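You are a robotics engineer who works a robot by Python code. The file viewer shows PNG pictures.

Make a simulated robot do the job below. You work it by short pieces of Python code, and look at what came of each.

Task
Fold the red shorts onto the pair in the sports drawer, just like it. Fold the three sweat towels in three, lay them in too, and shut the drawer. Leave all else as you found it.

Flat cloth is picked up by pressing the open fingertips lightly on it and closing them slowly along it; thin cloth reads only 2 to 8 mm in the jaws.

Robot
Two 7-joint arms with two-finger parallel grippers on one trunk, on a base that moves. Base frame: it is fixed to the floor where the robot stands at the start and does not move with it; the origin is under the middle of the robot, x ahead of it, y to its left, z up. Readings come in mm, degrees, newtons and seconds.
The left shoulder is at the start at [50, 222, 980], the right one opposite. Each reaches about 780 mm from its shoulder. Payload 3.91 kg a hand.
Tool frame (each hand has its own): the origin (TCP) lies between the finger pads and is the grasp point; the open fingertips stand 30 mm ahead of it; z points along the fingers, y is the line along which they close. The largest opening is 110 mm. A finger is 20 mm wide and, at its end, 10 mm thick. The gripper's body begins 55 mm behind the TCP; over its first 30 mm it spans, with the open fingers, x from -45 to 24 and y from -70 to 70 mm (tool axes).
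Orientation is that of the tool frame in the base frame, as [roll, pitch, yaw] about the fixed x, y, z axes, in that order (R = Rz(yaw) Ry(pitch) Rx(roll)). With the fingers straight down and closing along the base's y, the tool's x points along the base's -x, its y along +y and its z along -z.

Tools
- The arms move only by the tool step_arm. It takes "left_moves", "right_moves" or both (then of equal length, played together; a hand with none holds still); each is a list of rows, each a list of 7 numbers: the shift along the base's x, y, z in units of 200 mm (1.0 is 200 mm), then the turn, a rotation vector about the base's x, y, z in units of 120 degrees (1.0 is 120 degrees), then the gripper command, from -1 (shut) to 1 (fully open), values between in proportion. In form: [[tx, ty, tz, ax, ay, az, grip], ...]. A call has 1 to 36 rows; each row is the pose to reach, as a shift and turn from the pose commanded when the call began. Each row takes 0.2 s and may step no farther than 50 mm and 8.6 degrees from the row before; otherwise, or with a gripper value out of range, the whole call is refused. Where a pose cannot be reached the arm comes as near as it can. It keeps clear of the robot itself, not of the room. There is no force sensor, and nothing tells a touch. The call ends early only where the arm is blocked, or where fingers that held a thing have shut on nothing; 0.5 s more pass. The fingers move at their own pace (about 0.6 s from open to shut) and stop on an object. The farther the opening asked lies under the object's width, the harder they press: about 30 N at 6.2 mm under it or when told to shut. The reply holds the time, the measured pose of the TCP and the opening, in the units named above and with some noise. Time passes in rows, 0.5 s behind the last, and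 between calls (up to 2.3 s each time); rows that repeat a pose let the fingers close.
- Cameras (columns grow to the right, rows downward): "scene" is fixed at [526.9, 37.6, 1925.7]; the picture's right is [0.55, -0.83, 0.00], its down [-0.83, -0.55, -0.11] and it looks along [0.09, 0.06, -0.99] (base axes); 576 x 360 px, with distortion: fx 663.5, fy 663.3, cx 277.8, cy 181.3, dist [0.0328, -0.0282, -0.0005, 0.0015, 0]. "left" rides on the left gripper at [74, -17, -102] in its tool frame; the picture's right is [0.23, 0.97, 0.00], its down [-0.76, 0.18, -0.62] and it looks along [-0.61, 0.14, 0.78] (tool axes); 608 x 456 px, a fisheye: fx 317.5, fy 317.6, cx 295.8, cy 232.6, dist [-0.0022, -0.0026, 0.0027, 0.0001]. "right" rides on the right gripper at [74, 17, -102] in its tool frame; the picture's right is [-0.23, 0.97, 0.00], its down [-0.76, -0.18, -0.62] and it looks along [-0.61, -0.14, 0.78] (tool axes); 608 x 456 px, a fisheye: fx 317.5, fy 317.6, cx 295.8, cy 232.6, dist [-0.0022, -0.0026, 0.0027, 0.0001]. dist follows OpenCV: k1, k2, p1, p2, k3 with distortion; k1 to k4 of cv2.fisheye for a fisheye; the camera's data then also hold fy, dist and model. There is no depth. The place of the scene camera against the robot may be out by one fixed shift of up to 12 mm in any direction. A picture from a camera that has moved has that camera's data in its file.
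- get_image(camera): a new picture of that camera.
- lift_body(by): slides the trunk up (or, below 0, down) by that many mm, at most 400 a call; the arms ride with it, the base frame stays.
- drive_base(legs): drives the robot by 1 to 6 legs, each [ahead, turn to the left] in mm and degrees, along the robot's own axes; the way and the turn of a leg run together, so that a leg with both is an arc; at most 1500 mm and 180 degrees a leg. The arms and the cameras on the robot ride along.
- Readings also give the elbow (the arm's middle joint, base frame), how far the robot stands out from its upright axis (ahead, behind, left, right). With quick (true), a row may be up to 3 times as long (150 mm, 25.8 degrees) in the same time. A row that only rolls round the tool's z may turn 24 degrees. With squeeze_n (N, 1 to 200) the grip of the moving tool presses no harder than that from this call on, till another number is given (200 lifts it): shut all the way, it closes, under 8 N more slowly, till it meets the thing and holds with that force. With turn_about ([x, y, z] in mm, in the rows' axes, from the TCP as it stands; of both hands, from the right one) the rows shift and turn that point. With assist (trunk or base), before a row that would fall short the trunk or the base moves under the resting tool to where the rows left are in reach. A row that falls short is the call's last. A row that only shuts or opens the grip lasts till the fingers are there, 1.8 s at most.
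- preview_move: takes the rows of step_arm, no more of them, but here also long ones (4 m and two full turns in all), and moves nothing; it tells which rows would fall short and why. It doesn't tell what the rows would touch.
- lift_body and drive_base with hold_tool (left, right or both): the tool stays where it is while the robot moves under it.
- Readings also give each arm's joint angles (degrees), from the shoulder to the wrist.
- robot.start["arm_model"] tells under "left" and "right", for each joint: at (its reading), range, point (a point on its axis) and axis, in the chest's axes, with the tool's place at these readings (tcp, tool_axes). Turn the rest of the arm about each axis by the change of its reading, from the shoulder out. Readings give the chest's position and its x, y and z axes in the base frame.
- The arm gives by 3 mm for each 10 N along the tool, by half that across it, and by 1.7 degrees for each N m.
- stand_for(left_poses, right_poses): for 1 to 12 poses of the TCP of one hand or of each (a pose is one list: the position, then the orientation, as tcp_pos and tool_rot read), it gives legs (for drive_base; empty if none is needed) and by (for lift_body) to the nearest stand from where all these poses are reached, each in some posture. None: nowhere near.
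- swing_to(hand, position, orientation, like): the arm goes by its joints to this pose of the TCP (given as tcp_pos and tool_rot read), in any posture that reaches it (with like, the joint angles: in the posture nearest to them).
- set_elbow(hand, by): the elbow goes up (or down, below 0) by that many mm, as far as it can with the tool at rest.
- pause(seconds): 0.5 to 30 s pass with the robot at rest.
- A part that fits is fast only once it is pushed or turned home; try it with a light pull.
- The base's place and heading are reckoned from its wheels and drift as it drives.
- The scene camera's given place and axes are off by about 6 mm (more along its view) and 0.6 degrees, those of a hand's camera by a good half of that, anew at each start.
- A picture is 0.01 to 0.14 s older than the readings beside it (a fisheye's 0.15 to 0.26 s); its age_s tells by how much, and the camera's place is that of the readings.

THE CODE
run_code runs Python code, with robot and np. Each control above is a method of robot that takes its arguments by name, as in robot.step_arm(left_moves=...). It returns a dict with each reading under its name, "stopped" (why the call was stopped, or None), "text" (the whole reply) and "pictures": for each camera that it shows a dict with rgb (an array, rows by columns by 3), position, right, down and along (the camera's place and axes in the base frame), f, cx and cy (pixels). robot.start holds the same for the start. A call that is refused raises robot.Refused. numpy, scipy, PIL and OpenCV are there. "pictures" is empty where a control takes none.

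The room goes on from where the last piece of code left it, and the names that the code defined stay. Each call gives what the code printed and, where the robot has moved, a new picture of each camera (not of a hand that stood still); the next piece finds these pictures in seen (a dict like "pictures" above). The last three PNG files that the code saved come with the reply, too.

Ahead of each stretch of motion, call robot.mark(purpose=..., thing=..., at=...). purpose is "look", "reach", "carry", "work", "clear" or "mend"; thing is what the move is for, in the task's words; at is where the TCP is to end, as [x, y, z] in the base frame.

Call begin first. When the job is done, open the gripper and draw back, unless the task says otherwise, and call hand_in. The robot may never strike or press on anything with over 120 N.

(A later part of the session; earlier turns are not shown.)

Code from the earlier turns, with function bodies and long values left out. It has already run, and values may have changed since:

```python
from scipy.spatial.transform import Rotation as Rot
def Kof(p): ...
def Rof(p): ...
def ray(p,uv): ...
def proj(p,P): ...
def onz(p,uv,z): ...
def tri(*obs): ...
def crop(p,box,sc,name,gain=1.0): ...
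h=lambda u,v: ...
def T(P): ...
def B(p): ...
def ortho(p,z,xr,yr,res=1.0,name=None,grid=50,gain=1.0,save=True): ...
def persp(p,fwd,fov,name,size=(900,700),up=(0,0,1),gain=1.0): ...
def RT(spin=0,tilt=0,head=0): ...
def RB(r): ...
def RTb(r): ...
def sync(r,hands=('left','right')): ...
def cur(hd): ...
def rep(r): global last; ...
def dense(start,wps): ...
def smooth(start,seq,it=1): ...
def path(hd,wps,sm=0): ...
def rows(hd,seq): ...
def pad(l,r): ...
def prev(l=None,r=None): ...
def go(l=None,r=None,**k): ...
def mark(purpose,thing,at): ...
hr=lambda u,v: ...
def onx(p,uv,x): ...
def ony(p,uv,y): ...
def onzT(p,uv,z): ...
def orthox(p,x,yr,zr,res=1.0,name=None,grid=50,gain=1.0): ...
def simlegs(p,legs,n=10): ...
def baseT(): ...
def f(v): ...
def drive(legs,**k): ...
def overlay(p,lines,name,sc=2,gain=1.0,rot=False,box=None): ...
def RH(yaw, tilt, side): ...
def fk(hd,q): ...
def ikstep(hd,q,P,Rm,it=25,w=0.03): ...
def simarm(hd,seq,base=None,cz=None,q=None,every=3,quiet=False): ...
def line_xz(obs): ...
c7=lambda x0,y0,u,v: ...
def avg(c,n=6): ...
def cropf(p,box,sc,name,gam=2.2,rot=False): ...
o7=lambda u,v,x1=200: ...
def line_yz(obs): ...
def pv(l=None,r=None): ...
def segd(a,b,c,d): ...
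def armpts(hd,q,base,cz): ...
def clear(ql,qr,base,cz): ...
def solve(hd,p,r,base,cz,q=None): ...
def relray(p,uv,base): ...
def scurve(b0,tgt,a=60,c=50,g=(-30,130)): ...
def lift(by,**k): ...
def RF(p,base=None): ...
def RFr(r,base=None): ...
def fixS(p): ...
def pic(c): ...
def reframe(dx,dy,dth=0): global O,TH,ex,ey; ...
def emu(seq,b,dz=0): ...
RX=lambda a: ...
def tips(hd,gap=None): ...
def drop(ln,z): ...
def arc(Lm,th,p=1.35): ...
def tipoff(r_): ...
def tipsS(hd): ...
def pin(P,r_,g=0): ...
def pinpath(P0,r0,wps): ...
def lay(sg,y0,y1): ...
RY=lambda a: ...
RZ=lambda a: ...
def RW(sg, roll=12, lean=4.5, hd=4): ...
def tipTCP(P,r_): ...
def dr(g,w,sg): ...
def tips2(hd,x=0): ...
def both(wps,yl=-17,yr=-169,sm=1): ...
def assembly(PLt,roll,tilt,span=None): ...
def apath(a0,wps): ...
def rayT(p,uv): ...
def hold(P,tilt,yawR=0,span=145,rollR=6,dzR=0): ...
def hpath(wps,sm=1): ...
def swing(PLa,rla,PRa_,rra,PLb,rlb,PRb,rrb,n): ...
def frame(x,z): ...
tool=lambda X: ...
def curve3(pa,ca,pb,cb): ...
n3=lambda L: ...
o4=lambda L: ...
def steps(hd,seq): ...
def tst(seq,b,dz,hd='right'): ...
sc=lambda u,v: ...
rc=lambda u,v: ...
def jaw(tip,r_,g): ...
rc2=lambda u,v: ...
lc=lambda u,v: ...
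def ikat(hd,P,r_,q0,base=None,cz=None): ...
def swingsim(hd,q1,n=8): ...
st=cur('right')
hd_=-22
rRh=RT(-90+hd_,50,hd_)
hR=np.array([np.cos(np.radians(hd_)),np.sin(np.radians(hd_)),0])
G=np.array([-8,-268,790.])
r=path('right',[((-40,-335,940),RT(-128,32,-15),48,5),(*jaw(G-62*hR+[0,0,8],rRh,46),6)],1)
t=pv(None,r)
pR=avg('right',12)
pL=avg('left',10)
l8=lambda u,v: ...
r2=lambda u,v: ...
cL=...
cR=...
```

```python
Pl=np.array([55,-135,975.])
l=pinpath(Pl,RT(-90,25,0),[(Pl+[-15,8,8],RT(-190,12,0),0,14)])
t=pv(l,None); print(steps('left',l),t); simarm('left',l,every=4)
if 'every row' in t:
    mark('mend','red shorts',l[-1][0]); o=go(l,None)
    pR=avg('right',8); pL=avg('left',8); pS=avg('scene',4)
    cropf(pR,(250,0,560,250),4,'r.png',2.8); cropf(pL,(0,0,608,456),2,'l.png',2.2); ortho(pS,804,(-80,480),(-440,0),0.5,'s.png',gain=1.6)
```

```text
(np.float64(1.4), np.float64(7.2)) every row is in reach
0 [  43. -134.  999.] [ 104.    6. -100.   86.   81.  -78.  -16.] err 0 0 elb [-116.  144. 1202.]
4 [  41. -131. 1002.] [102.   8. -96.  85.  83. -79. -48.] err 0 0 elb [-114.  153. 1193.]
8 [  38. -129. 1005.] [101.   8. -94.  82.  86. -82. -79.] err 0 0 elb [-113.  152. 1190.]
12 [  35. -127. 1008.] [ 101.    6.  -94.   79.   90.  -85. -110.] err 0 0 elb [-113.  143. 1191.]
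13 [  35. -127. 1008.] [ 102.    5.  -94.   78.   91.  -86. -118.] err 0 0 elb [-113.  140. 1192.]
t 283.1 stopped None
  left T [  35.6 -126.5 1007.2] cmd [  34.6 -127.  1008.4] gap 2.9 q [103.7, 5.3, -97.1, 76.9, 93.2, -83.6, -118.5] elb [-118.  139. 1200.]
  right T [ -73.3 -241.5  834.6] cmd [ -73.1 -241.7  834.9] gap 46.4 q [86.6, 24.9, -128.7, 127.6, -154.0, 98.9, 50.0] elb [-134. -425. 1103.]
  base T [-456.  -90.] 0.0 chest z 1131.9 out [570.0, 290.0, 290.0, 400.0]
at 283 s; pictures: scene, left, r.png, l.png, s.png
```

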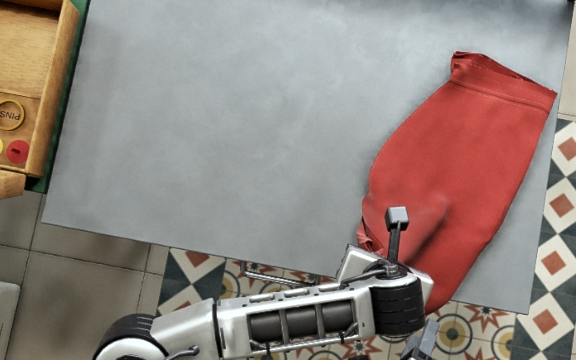

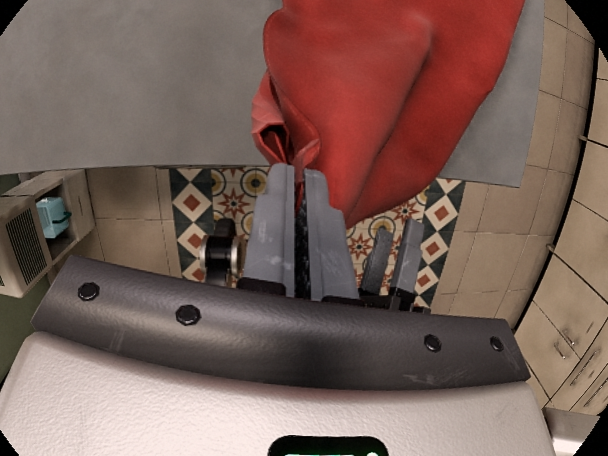

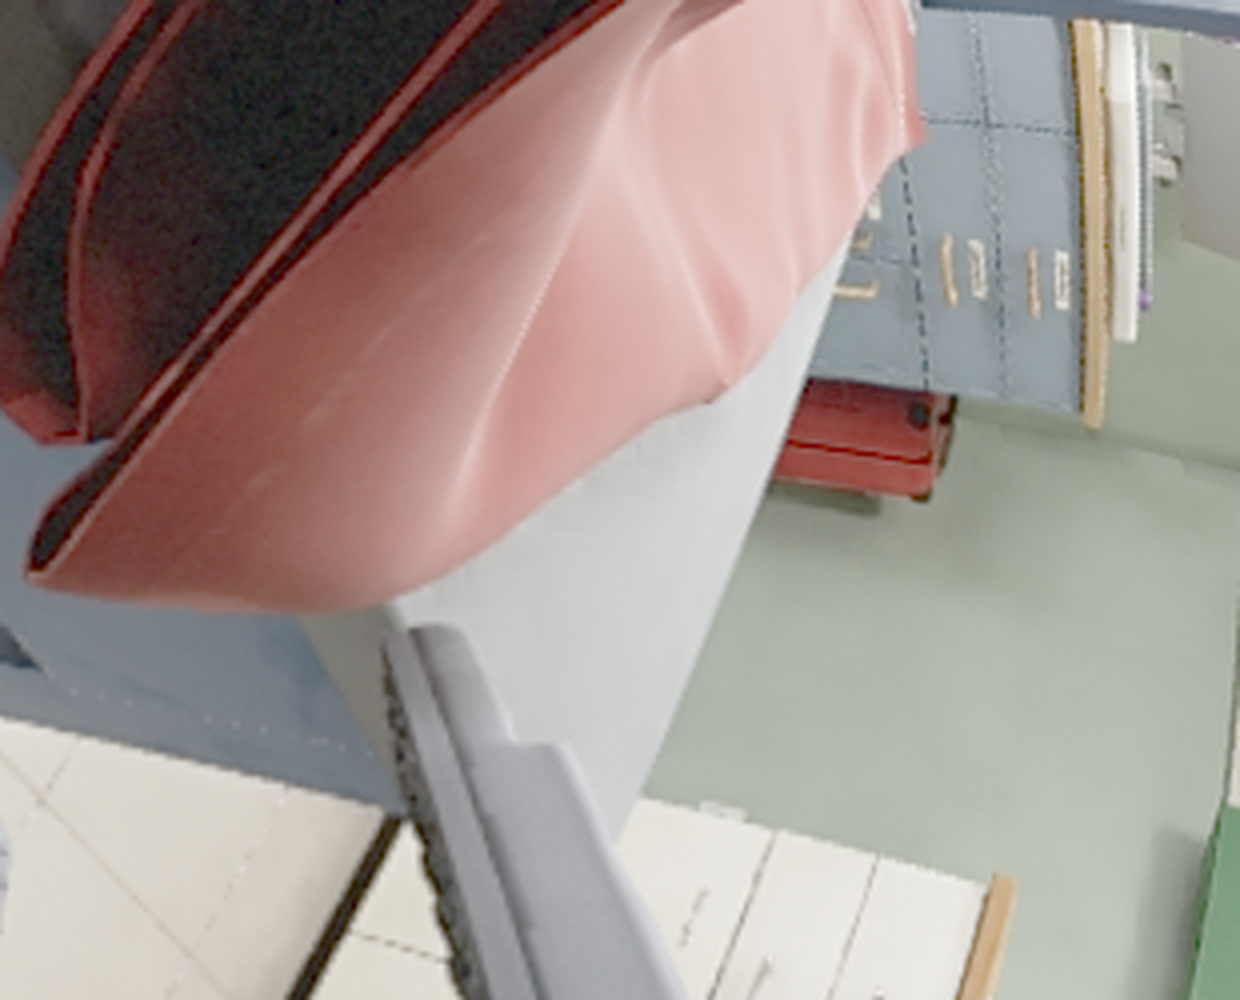

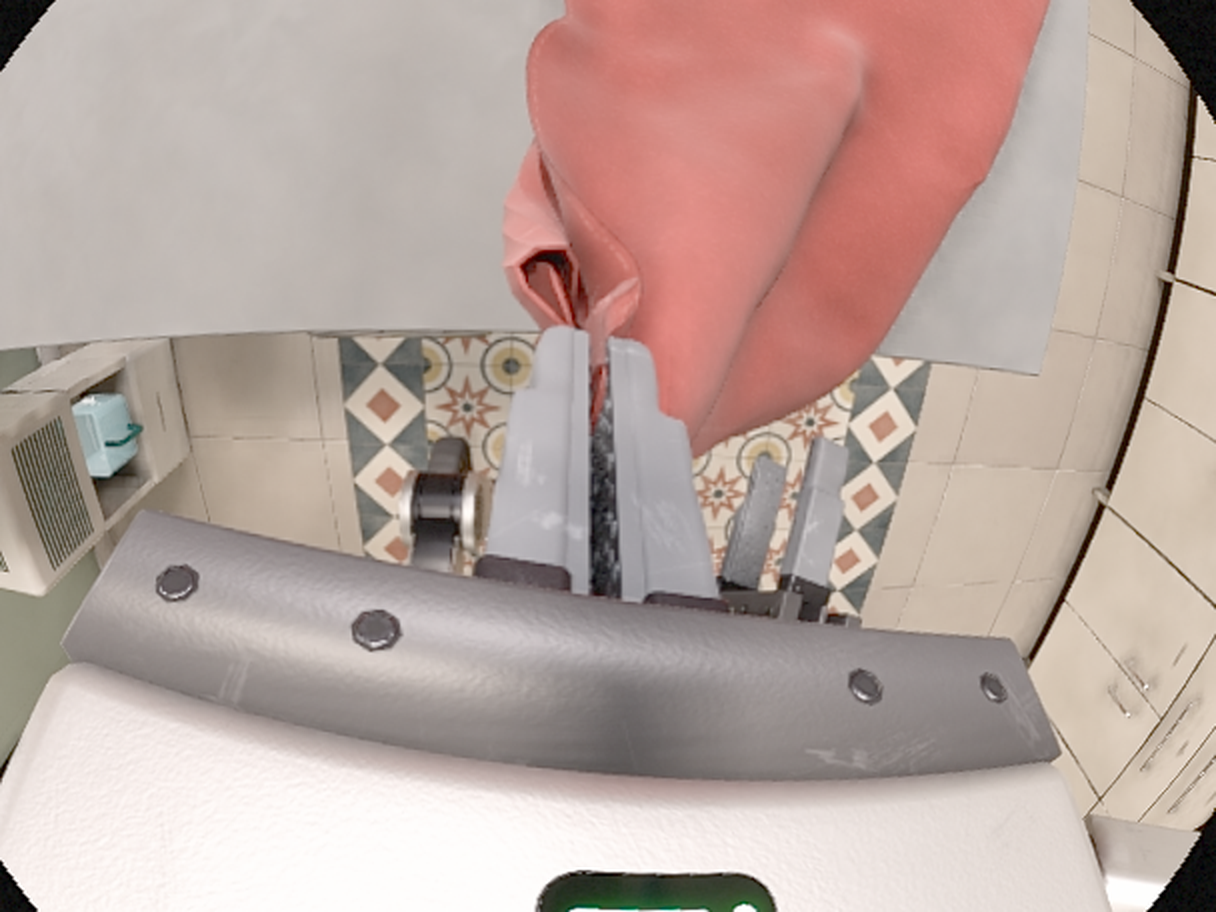

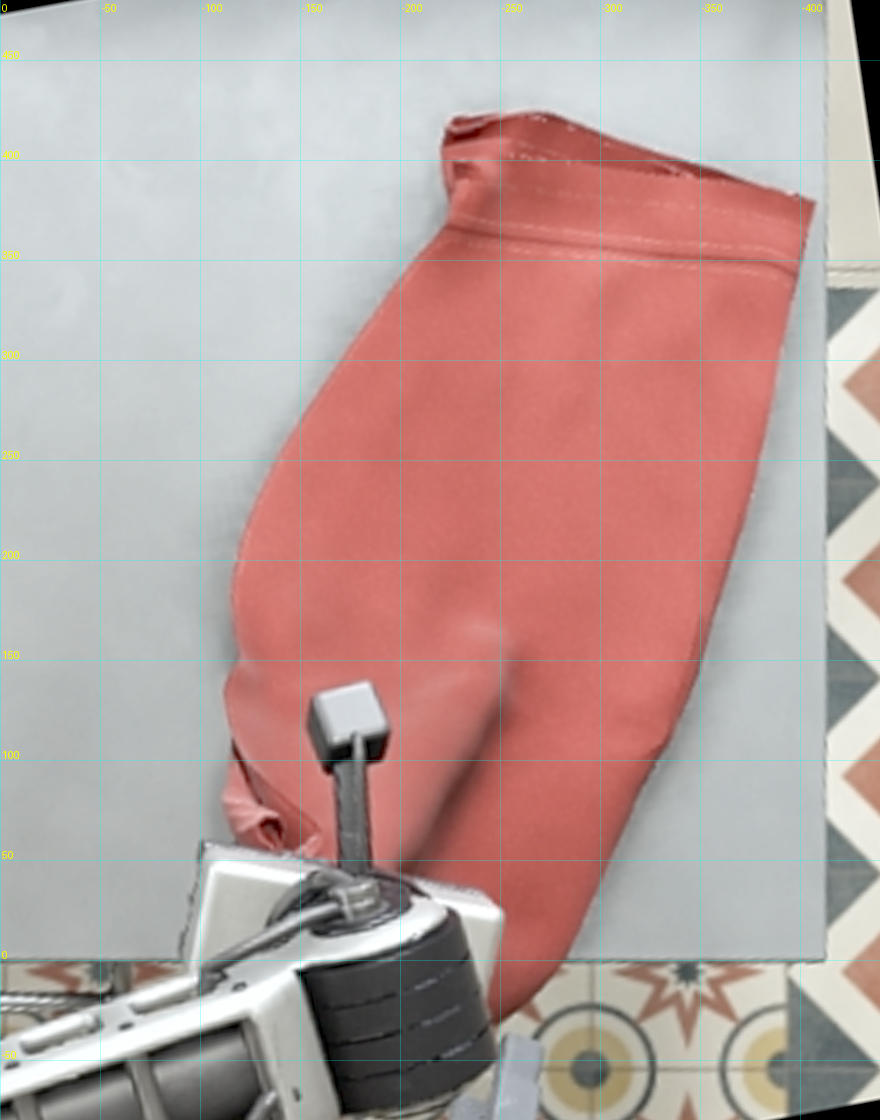

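```python
pR=avg('right',10); pL=avg('left',10); Rq=pR
cropf(pR,(120,0,520,300),3,'r.png',2.8); cropf(pL,(235,50,375,240),7,'l.png',2.2)
print(T(pR['position']))
for uv in[(258,143),(264,110)]:
    print([onx(pR,uv,x)[0].round(0) for x in(-70,-55,-40,-25)])
```

```text
[-106.96011763 -147.79005295  913.6       ]
[array([ -70., -196.,  846.]), array([ -55., -215.,  818.]), array([ -40., -235.,  791.]), array([ -25., -254.,  763.])]
[array([ -70., -183.,  858.]), array([ -55., -197.,  836.]), array([ -40., -211.,  813.]), array([ -25., -226.,  791.])]
at 283 s; pictures: r.png, l.png
```

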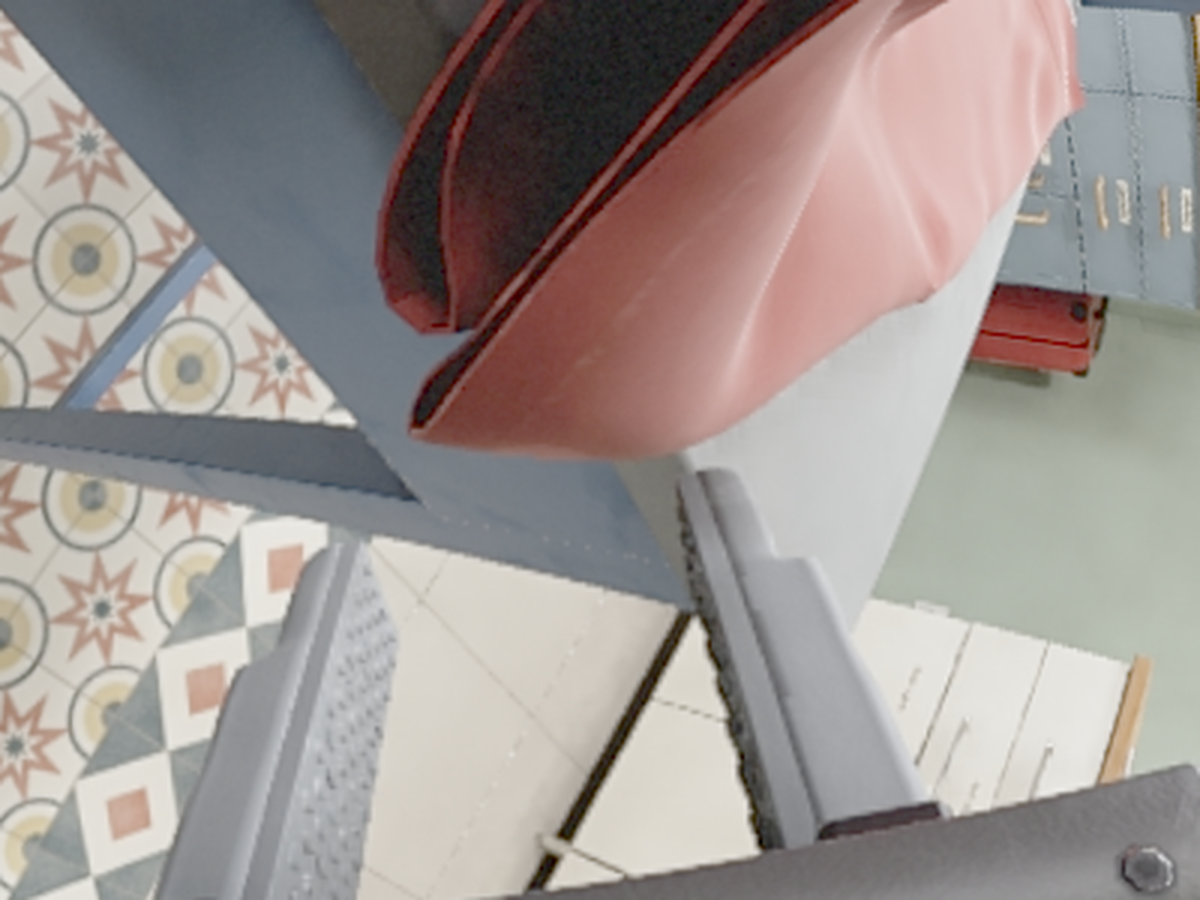

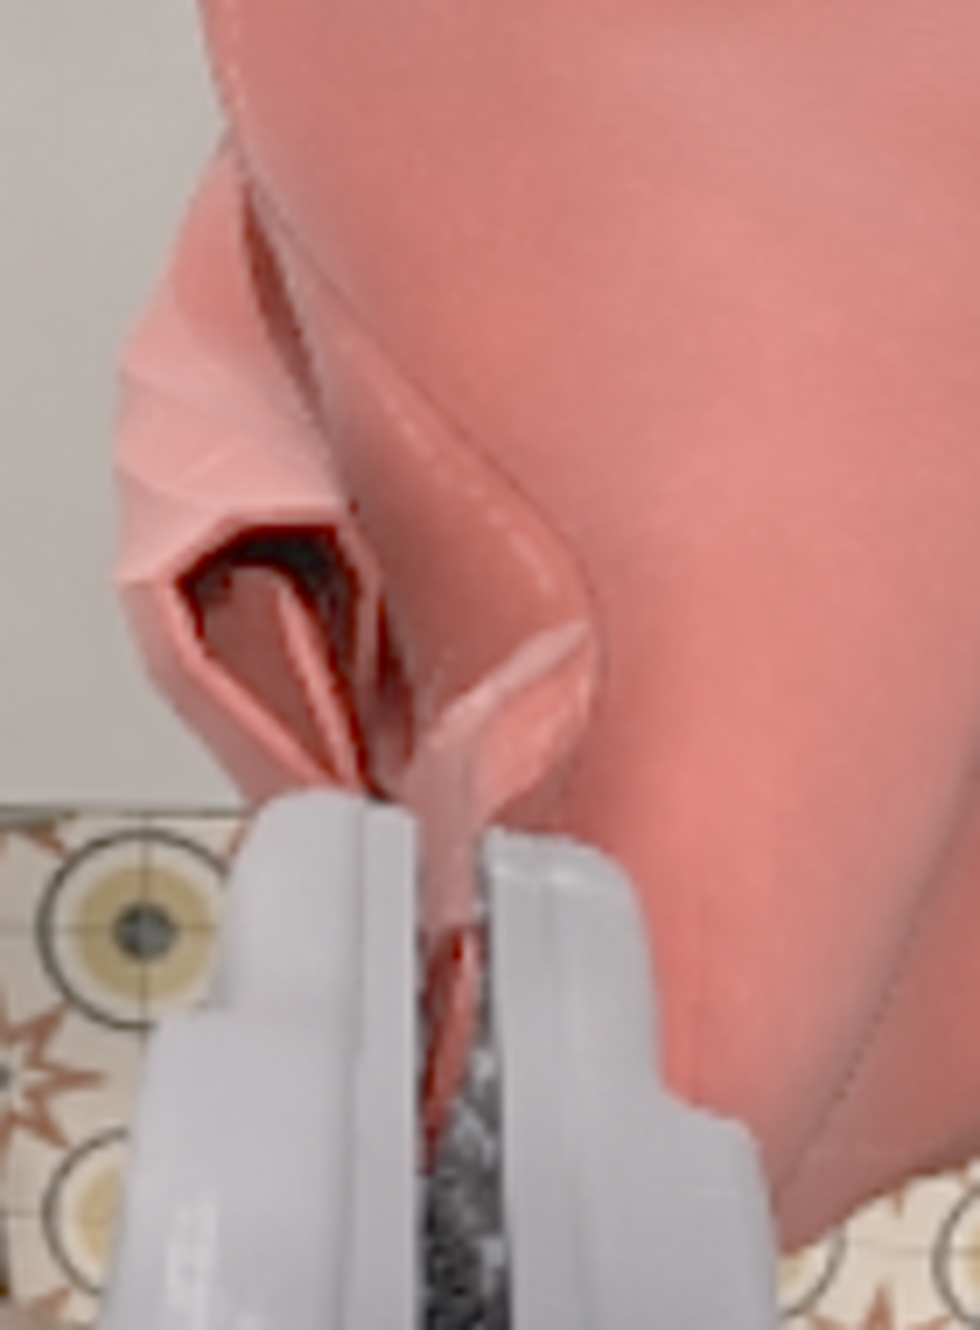

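```python
cropf(pL,(320,130,470,290),7,'l.png',2.2)
r3=lambda u,v:(120+u/3-.33,v/3-.33)
edgeR=[r3(*u) for u in[(410,432),(480,445),(600,460),(690,445),(780,385),(870,325),(930,295)]]
for uv in[(443,167),(430,183),(410,196),(385,207),(362,218),(348,227)]:
    X,e=curve3(pL,[uv],pR,edgeR)[0]; print(uv,T(X).round(0),e,proj(pR,X[None])[0].round(0))
pS=avg('scene',8); cropf(pS,(380,260,480,360),10,'s.png',1.8)
```

```text
(443, 167) [  17. -302.  789.] 0.0 [348. 148.]
(430, 183) [  -0. -282.  804.] 0.0 [345. 149.]
(410, 196) [ -20. -264.  795.] 0.1 [307. 152.]
(385, 207) [ -39. -238.  789.] 0.1 [260. 144.]
(362, 218) [ -49. -214.  809.] 7.3 [248. 129.]
(348, 227) [ -56. -199.  824.] 10.9 [242. 117.]
at 283 s; pictures: l.png, s.png
```

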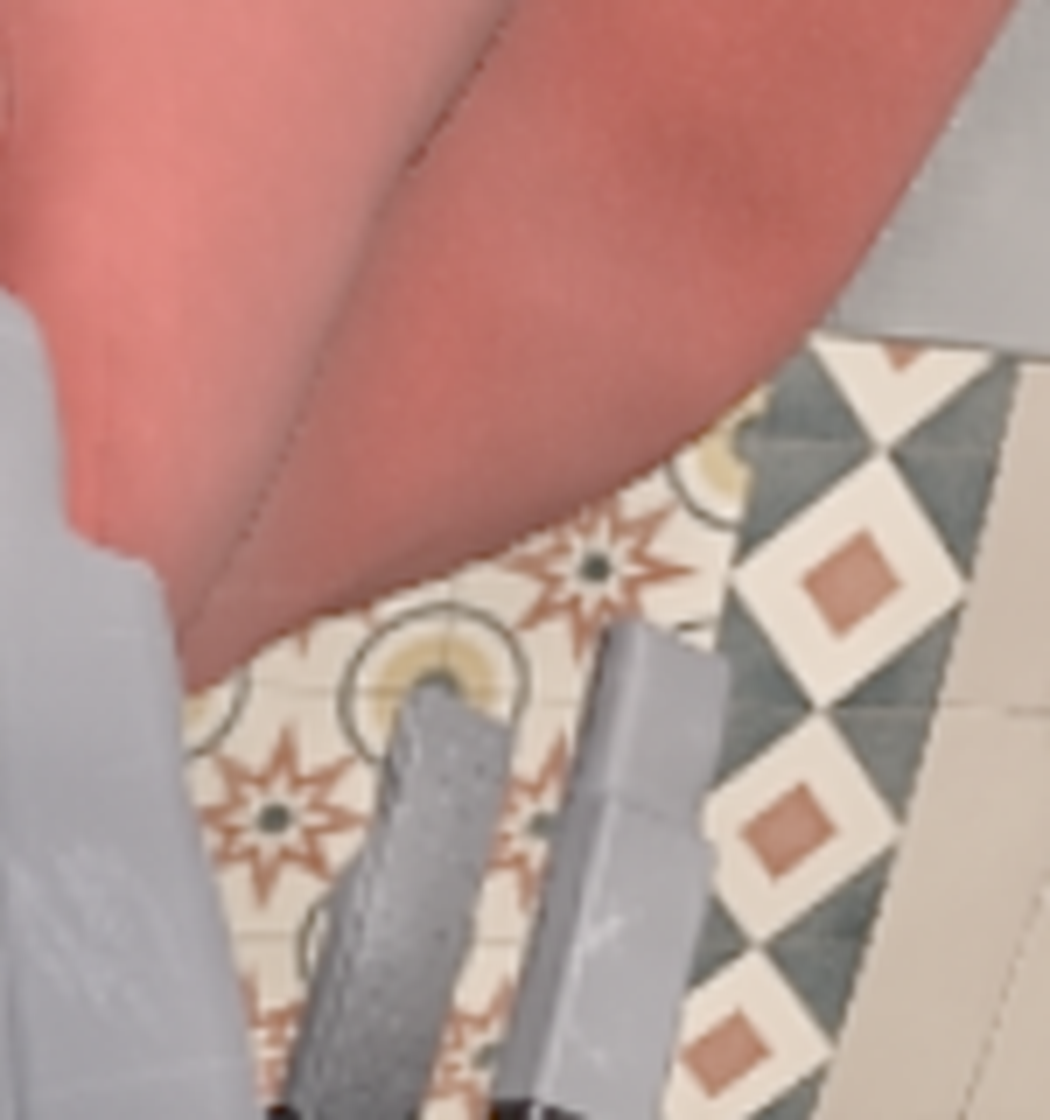

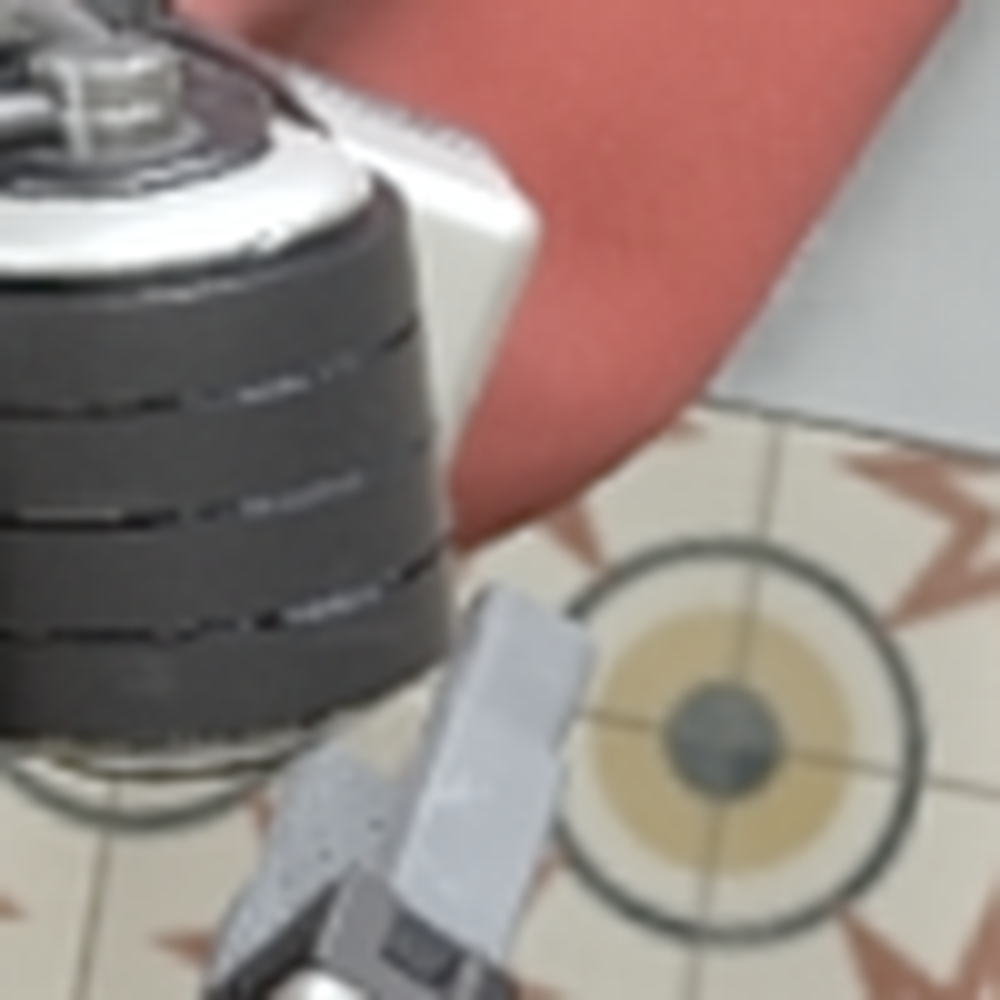

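```python
hemR=[r3(*u) for u in[(410,432),(500,320),(600,205),(720,90),(840,0)]]
for uv in[(380,209),(362,218),(348,227)]:
    X,e=curve3(pL,[uv],pR,hemR)[0]; print(uv,T(X).round(0),e)
dH=np.array([0.0,0.6,0.8]); Cc=np.array([-33,-217,810.])
st=cur('right')
for hd_,t,roll in((-30,80,45),(-30,70,40),(-30,60,35),(-20,70,40),(-20,60,35),(-15,55,30),(-35,65,45)):
    r0=RT(-90+hd_,t,hd_); z=r0.as_matrix()[:,2]; rr=Rot.from_rotvec(z*np.radians(roll))*r0
    seq=dense(st,[(Cc-z*55,rr,56,8),(Cc-z*8,rr,56,3)])
    q,w,E=simarm('right',seq,quiet=True); M=rr.as_matrix(); print(hd_,t,roll,'x',M[:,0].round(2),'y.d',(M[:,1]@dH).round(2),'z.d',(z@dH).round(2),round(w),q.round(0),pv(None,seq)[:60])
```

```text
(380, 209) [ -37. -229.  799.] 0.1
(362, 218) [ -29. -196.  848.] 0.0
(348, 227) [ -26. -178.  878.] 1.1
-30 80 45 x [0.46 0.55 0.7 ] y.d 0.15 z.d -0.43 23 [  82.   -5. -146.  101. -146.  114.  117.] right hand would fall short: row 8, 9, 10 (row 8: joint 3, 6
-30 70 40 x [0.57 0.55 0.6 ] y.d 0.16 z.d -0.56 0 [  88.   -3. -144.  107. -141.  106.  112.] every row is in reach
-30 60 35 x [0.66 0.57 0.5 ] y.d 0.15 z.d -0.66 0 [  90.    4. -139.  111. -141.   99.  102.] every row is in reach
-20 70 40 x [0.47 0.64 0.6 ] y.d 0.16 z.d -0.47 0 [  87.    1. -146.  112. -154.  106.  109.] every row is in reach
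-20 60 35 x [0.55 0.67 0.5 ] y.d 0.16 z.d -0.58 0 [  90.    7. -141.  116. -152.   97.   98.] every row is in reach
-15 55 30 x [0.5  0.76 0.41] y.d 0.2 z.d -0.59 0 [  90.   15. -138.  119. -157.   92.   85.] every row is in reach
-35 65 45 x [0.65 0.41 0.64] y.d 0.06 z.d -0.65 0 [  88.   -1. -140.  106. -137.  104.  115.] every row is in reach
at 283 s; pictures: scene
```

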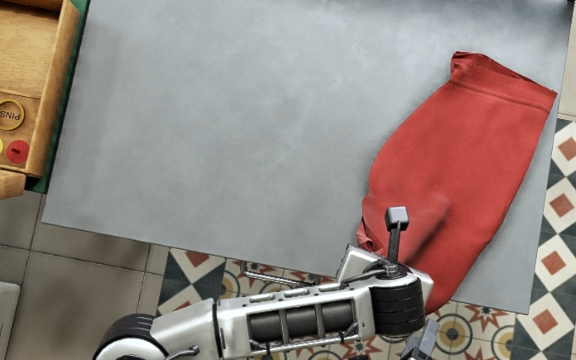

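```python
r0=RT(-108,70,-18); zg=r0.as_matrix()[:,2]; rg=Rot.from_rotvec(zg*np.radians(46))*r0
Cc=np.array([-33,-216,810.])
r=path('right',[(cur('right')[0]+[-16,12,0],Rot.from_rotvec((rg*cur('right')[1].inv()).as_rotvec()*0.3)*cur('right')[1],50,2),(Cc-zg*55,rg,56,5)],1)
t=pv(None,r); print(steps('right',r),t)
if 'every row' in t:
    mark('reach','red shorts',r[-1][0]); o=go(None,r)
    pR=avg('right',10)
    cropf(pR,(120,0,520,330),3,'r.png',2.8)
```

```text
(np.float64(10.0), np.float64(7.2)) every row is in reach
t 285.9 stopped None
  left T [  35.9 -127.2 1007.9] cmd [  34.6 -127.  1008.4] gap 2.9 q [103.6, 5.2, -97.1, 76.8, 93.2, -83.4, -118.8] elb [-119.  138. 1201.]
  right T [ -81.3 -200.   828.4] cmd [ -82.2 -200.   828.8] gap 55.4 q [83.8, 2.1, -141.5, 118.8, -156.9, 114.9, 111.8] elb [-115. -312. 1086.]
  base T [-456.  -90.] 0.0 chest z 1133.2 out [570.0, 290.0, 290.0, 290.0]
at 286 s; pictures: scene, right, r.png
```

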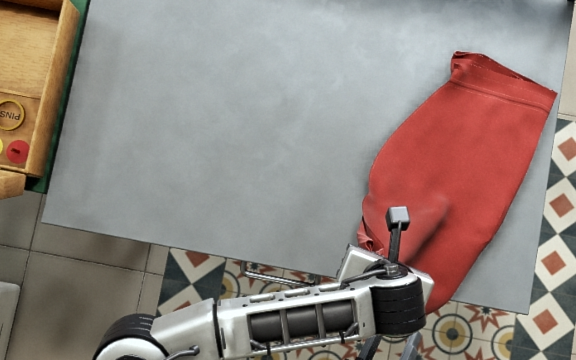

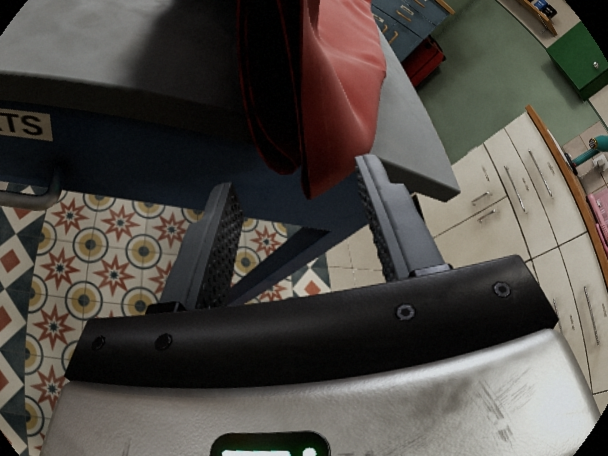

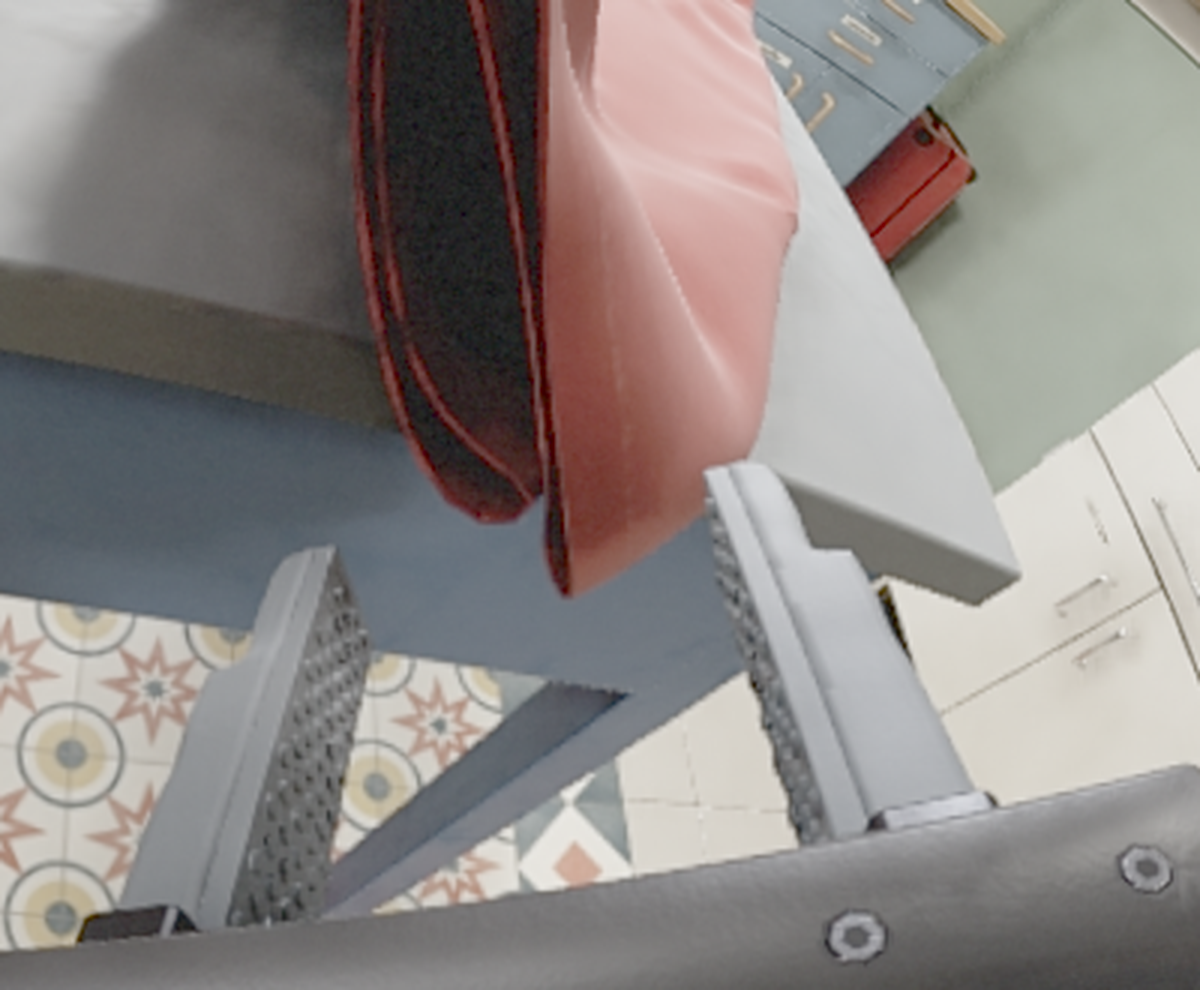

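```python
p_,r_,g_=cur('right'); Mi=r_.inv()
tl=lambda X:Mi.apply(np.array(X)-p_).round(0)
print(T(pR['position']))
for nm,a,b in(('top corner',(567,596),(412,432)),('low corner',(533,497),(452,328)),('low nose',(485,520),(420,330))):
    X,e=tri((pR,r3(*a)),(Rq,r3(*b))); print(nm,T(X).round(0),e,tl(T(X)))
print('top corner prior',tl((-39,-238,789)),tl((-37,-229,799)),tl((-29,-196,848)))
lowQ=[r3(*u) for u in[(420,330),(388,300),(378,235),(400,160),(450,70),(500,0)]]
for X,e in curve3(pR,[r3(*u) for u in[(485,520),(440,490),(405,430),(378,330),(360,220)]],Rq,lowQ): print(T(X).round(0),e,tl(T(X)))
for xx in(-40,-30,-20): print(xx,[tl(onx(pR,r3(*u),xx)[0]) for u in[(485,520),(405,430),(378,330)]])
```

```text
[-138.07093088 -139.70010248  924.7       ]
top corner [ -43. -232.  794.] [0.2, 0.2] [-24.   2.  56.]
low corner [ -37. -214.  813.] [0.2, 0.2] [ 2.  0. 49.]
low nose [ -43. -207.  813.] [2.4, 2.4] [ 3. -5. 42.]
top corner prior [-30.   3.  63.] [-17.   3.  59.] [39. 10. 40.]
[ -37. -210.  804.] 0.0 [-2. -9. 52.]
[ -34. -200.  806.] 0.0 [  6. -15.  51.]
[ -28. -191.  812.] 0.0 [ 18. -18.  52.]
[ -23. -179.  828.] 0.0 [ 38. -16.  47.]
[ -68. -159.  878.] 1.4 [ 64.   1. -16.]
-40 [array([ 0., -8., 47.]), array([ 25., -14.,  35.]), array([ 44., -11.,  25.])]
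-30 [array([ -7., -11.,  62.]), array([ 20., -17.,  49.]), array([ 40., -14.,  38.])]
-20 [array([-15., -13.,  77.]), array([ 14., -20.,  62.]), array([ 37., -17.,  51.])]
at 286 s; pictures: none, as the robot has not moved
```

```python
M=r_.as_matrix(); Pg=p_+M@np.array([13,-5,42.])
for g in(54,4):
  print([(Pg+M@np.array([a,s*(g/2+10),30])).round(0).tolist() for s in(1,-1) for a in(10,-10)])
r=path('right',[(p_+M@np.array([11,-5,12.]),None,54,2),(Pg,None,52,3),(Pg,None,0,5),(None,None,0,1)],0)
t=pv(None,r); print(steps('right',r),t)
```

```text
[[-7.0, -232.0, 841.0], [-16.0, -243.0, 827.0], [-8.0, -176.0, 792.0], [-17.0, -187.0, 779.0]]
[[-7.0, -213.0, 824.0], [-16.0, -224.0, 811.0], [-8.0, -195.0, 809.0], [-17.0, -206.0, 795.0]]
(np.float64(10.0), 0) every row is in reach
at 286 s; pictures: scene
```

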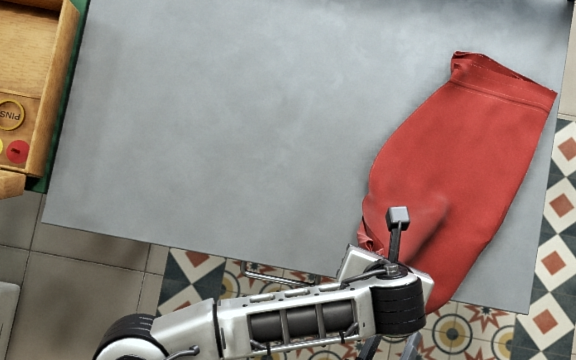

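```python
mark('reach','red shorts',Pg); o=go(None,r)
pR=avg('right',6); pL=avg('left',4)
cropf(pR,(120,0,520,330),3,'r.png',2.8); cropf(pL,(200,0,520,330),3,'l.png',2.2)
```

```text
t 289.5 stopped None
  left T [  35.9 -127.1 1007.8] cmd [  34.6 -127.  1008.4] gap 2.9 q [103.6, 5.2, -97.1, 76.8, 93.2, -83.5, -118.8] elb [-119.  138. 1201.]
  right T [ -37.9 -201.   819.9] cmd [ -38.8 -200.8  820. ] gap 4.3 q [87.6, 1.0, -144.3, 111.9, -155.3, 105.1, 111.5] elb [-112. -307. 1104.]
  base T [-456.  -90.] 0.0 chest z 1132.9 out [570.0, 290.0, 290.0, 290.0]
at 290 s; pictures: scene, right, r.png, l.png
```

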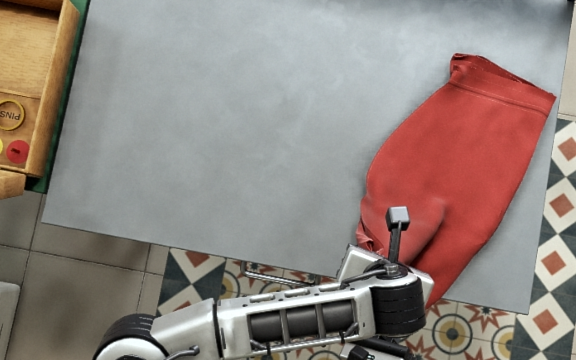

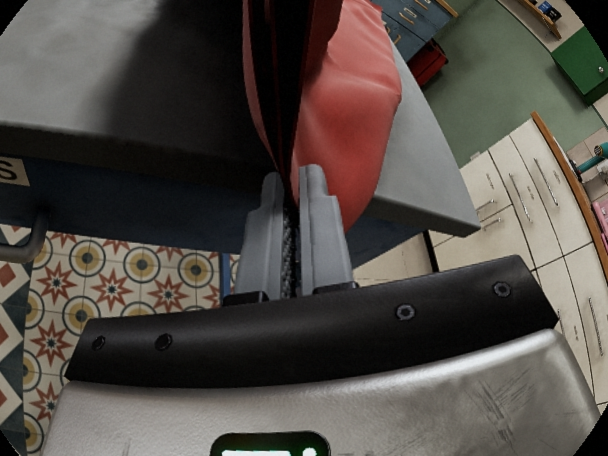

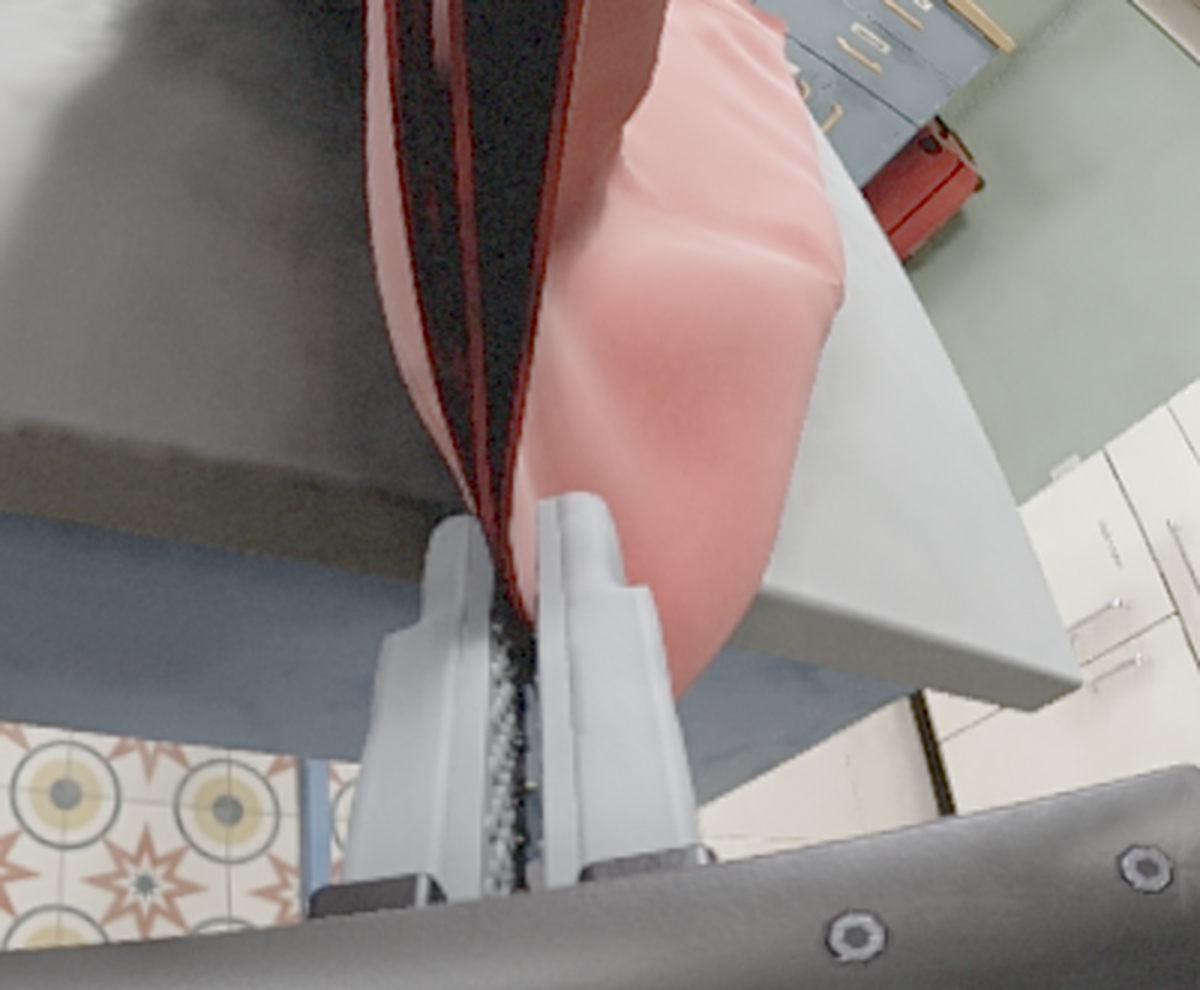

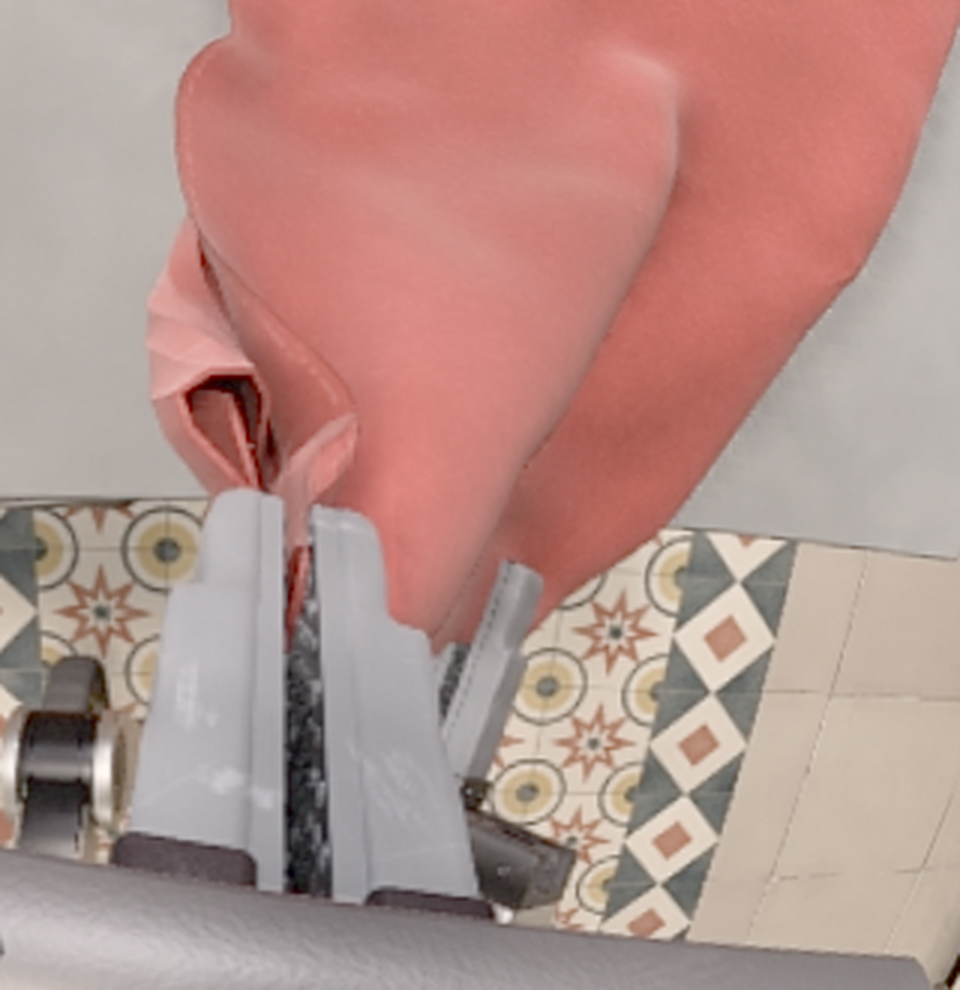

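```python
def pinof(hd):
    p,r_,g=cur(hd); return p+tipoff(r_),r_
PLa,rla=pinof('left'); PRa,rra=pinof('right'); print(PLa,PRa,np.linalg.norm(PLa-PRa))
rl1=RX(-12)*RT(-170,20,0); rr1=RX(-6)*RT(-90,32,0)
rl2=RX(-12)*RT(-170,14,0); rr2=RX(-6)*RT(-90,14,0)
l,r=swing(PLa,rla,PRa,rra,np.array([45,10,1020.]),rl1,np.array([40,-192,1015.]),rr1,13)
l+=pinpath((45,10,1020),rl1,[((55,110,1110),rl2,0,7)]); r+=pinpath((40,-192,1015),rr1,[((55,-94,1110),rr2,0,7)])
l=smooth(cur('left'),l,1); r=smooth(cur('right'),r,1)
t=pv(l,r); print(steps('left',l),steps('right',r),t); simarm('left',l,every=4); simarm('right',r,every=4)
print([round(np.linalg.norm((a[0]+tipoff(a[1]))-(b[0]+tipoff(b[1])))) for a,b in zip(l,r)])
```

```text
[  40. -127.  983.] [ -15.56781293 -208.38697634  811.07736934] 198.1641054364387
(np.float64(19.4), np.float64(2.6)) (np.float64(23.9), np.float64(6.9)) every row is in reach
0 [  35. -120. 1010.] [ 104.    7.  -96.   79.   93.  -84. -117.] err 0 0 elb [-116.  149. 1201.]
4 [  35.  -76. 1021.] [ 103.   18.  -94.   89.   90.  -82. -110.] err 0 0 elb [-124.  205. 1198.]
8 [  36.  -23. 1035.] [ 103.   30.  -91.   98.   88.  -79. -105.] err 0 0 elb [-145.  265. 1191.]
12 [  37.   17. 1047.] [ 102.   39.  -88.  103.   88.  -78. -103.] err 0 0 elb [-167.  304. 1184.]
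16 [  43.   72. 1096.] [ 106.   44.  -85.   96.   97.  -85. -114.] err 0 0 elb [-187.  325. 1197.]
19 [  49.  115. 1135.] [ 110.   46.  -84.   88.  102.  -92. -123.] err 0 0 elb [-198.  332. 1209.]
0 [ -37. -205.  827.] [  90.    2. -145.  115. -155.  103.  110.] err 0 0 elb [-108. -311. 1118.]
4 [ -23. -222.  880.] [ 105.   15. -142.  127. -154.   86.   83.] err 0 0 elb [-122. -379. 1195.]
8 [   3. -215.  968.] [ 116.   31. -124.  126. -128.   71.   29.] err 0 0 elb [-165. -453. 1240.]
12 [  26. -188. 1037.] [ 117.   29. -108.  111. -102.   77.   -8.] err 0 0 elb [-163. -440. 1250.]
16 [  39. -133. 1093.] [ 118.   17. -101.   89.  -86.   87.  -20.] err 0 0 elb [-148. -379. 1267.]
19 [  49.  -91. 1135.] [120.   5. -99.  68. -75.  94. -30.] err 0 0 elb [-146. -316. 1279.]
[199, 199, 200, 201, 201, 202, 202, 202, 202, 202, 202, 202, 202, 202, 203, 203, 203, 203, 204, 204]
at 290 s; pictures: scene
```

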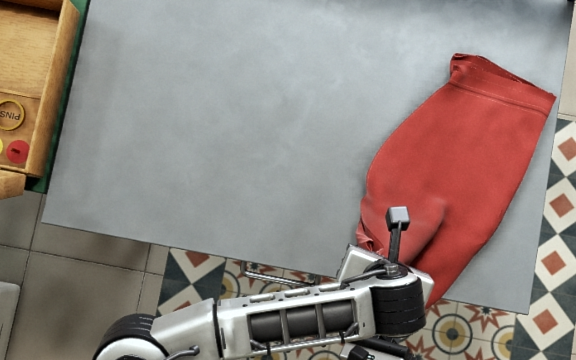

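```python
l,r=swing(PLa,rla,PRa,rra,np.array([50,-30,1030.]),rl1,np.array([45,-232,1022.]),rr1,13)
l+=pinpath((50,-30,1030),rl1,[((62,46,1120),rl2,0,6)]); r+=pinpath((45,-232,1022),rr1,[((62,-158,1120),rr2,0,6)])
l=smooth(cur('left'),l,1); r=smooth(cur('right'),r,1)
t=pv(l,r); print(steps('left',l),steps('right',r),t)
if 'every row' in t:
    mark('work','red shorts',r[-1][0]); o=go(l,r)
    pR=avg('right',5); pL=avg('left',5); pS=avg('scene',4)
    cropf(pR,(0,0,608,456),2,'r.png',2.0); cropf(pL,(0,0,608,456),2,'l.png',1.8); ortho(pS,804,(-80,480),(-440,200),0.6,'s.png',gain=1.6)
```

```text
(np.float64(19.9), np.float64(2.6)) (np.float64(24.4), np.float64(6.9)) every row is in reach
t 293.8 stopped None
  left T [  56.9   50.6 1144.3] cmd [  55.7   51.2 1144.7] gap 2.9 q [112.8, 35.9, -87.4, 83.6, 104.0, -89.4, -118.1] elb [-176.  289. 1232.]
  right T [  56.  -154.1 1144.6] cmd [  55.7 -155.4 1145.1] gap 4.3 q [127.7, 12.3, -110.5, 72.6, -66.6, 88.1, -37.0] elb [-172. -359. 1307.]
  base T [-456.  -90.] 0.0 chest z 1132.6 out [580.0, 290.0, 440.0, 340.0]
at 294 s; pictures: scene, right, left, r.png, l.png, s.png
```

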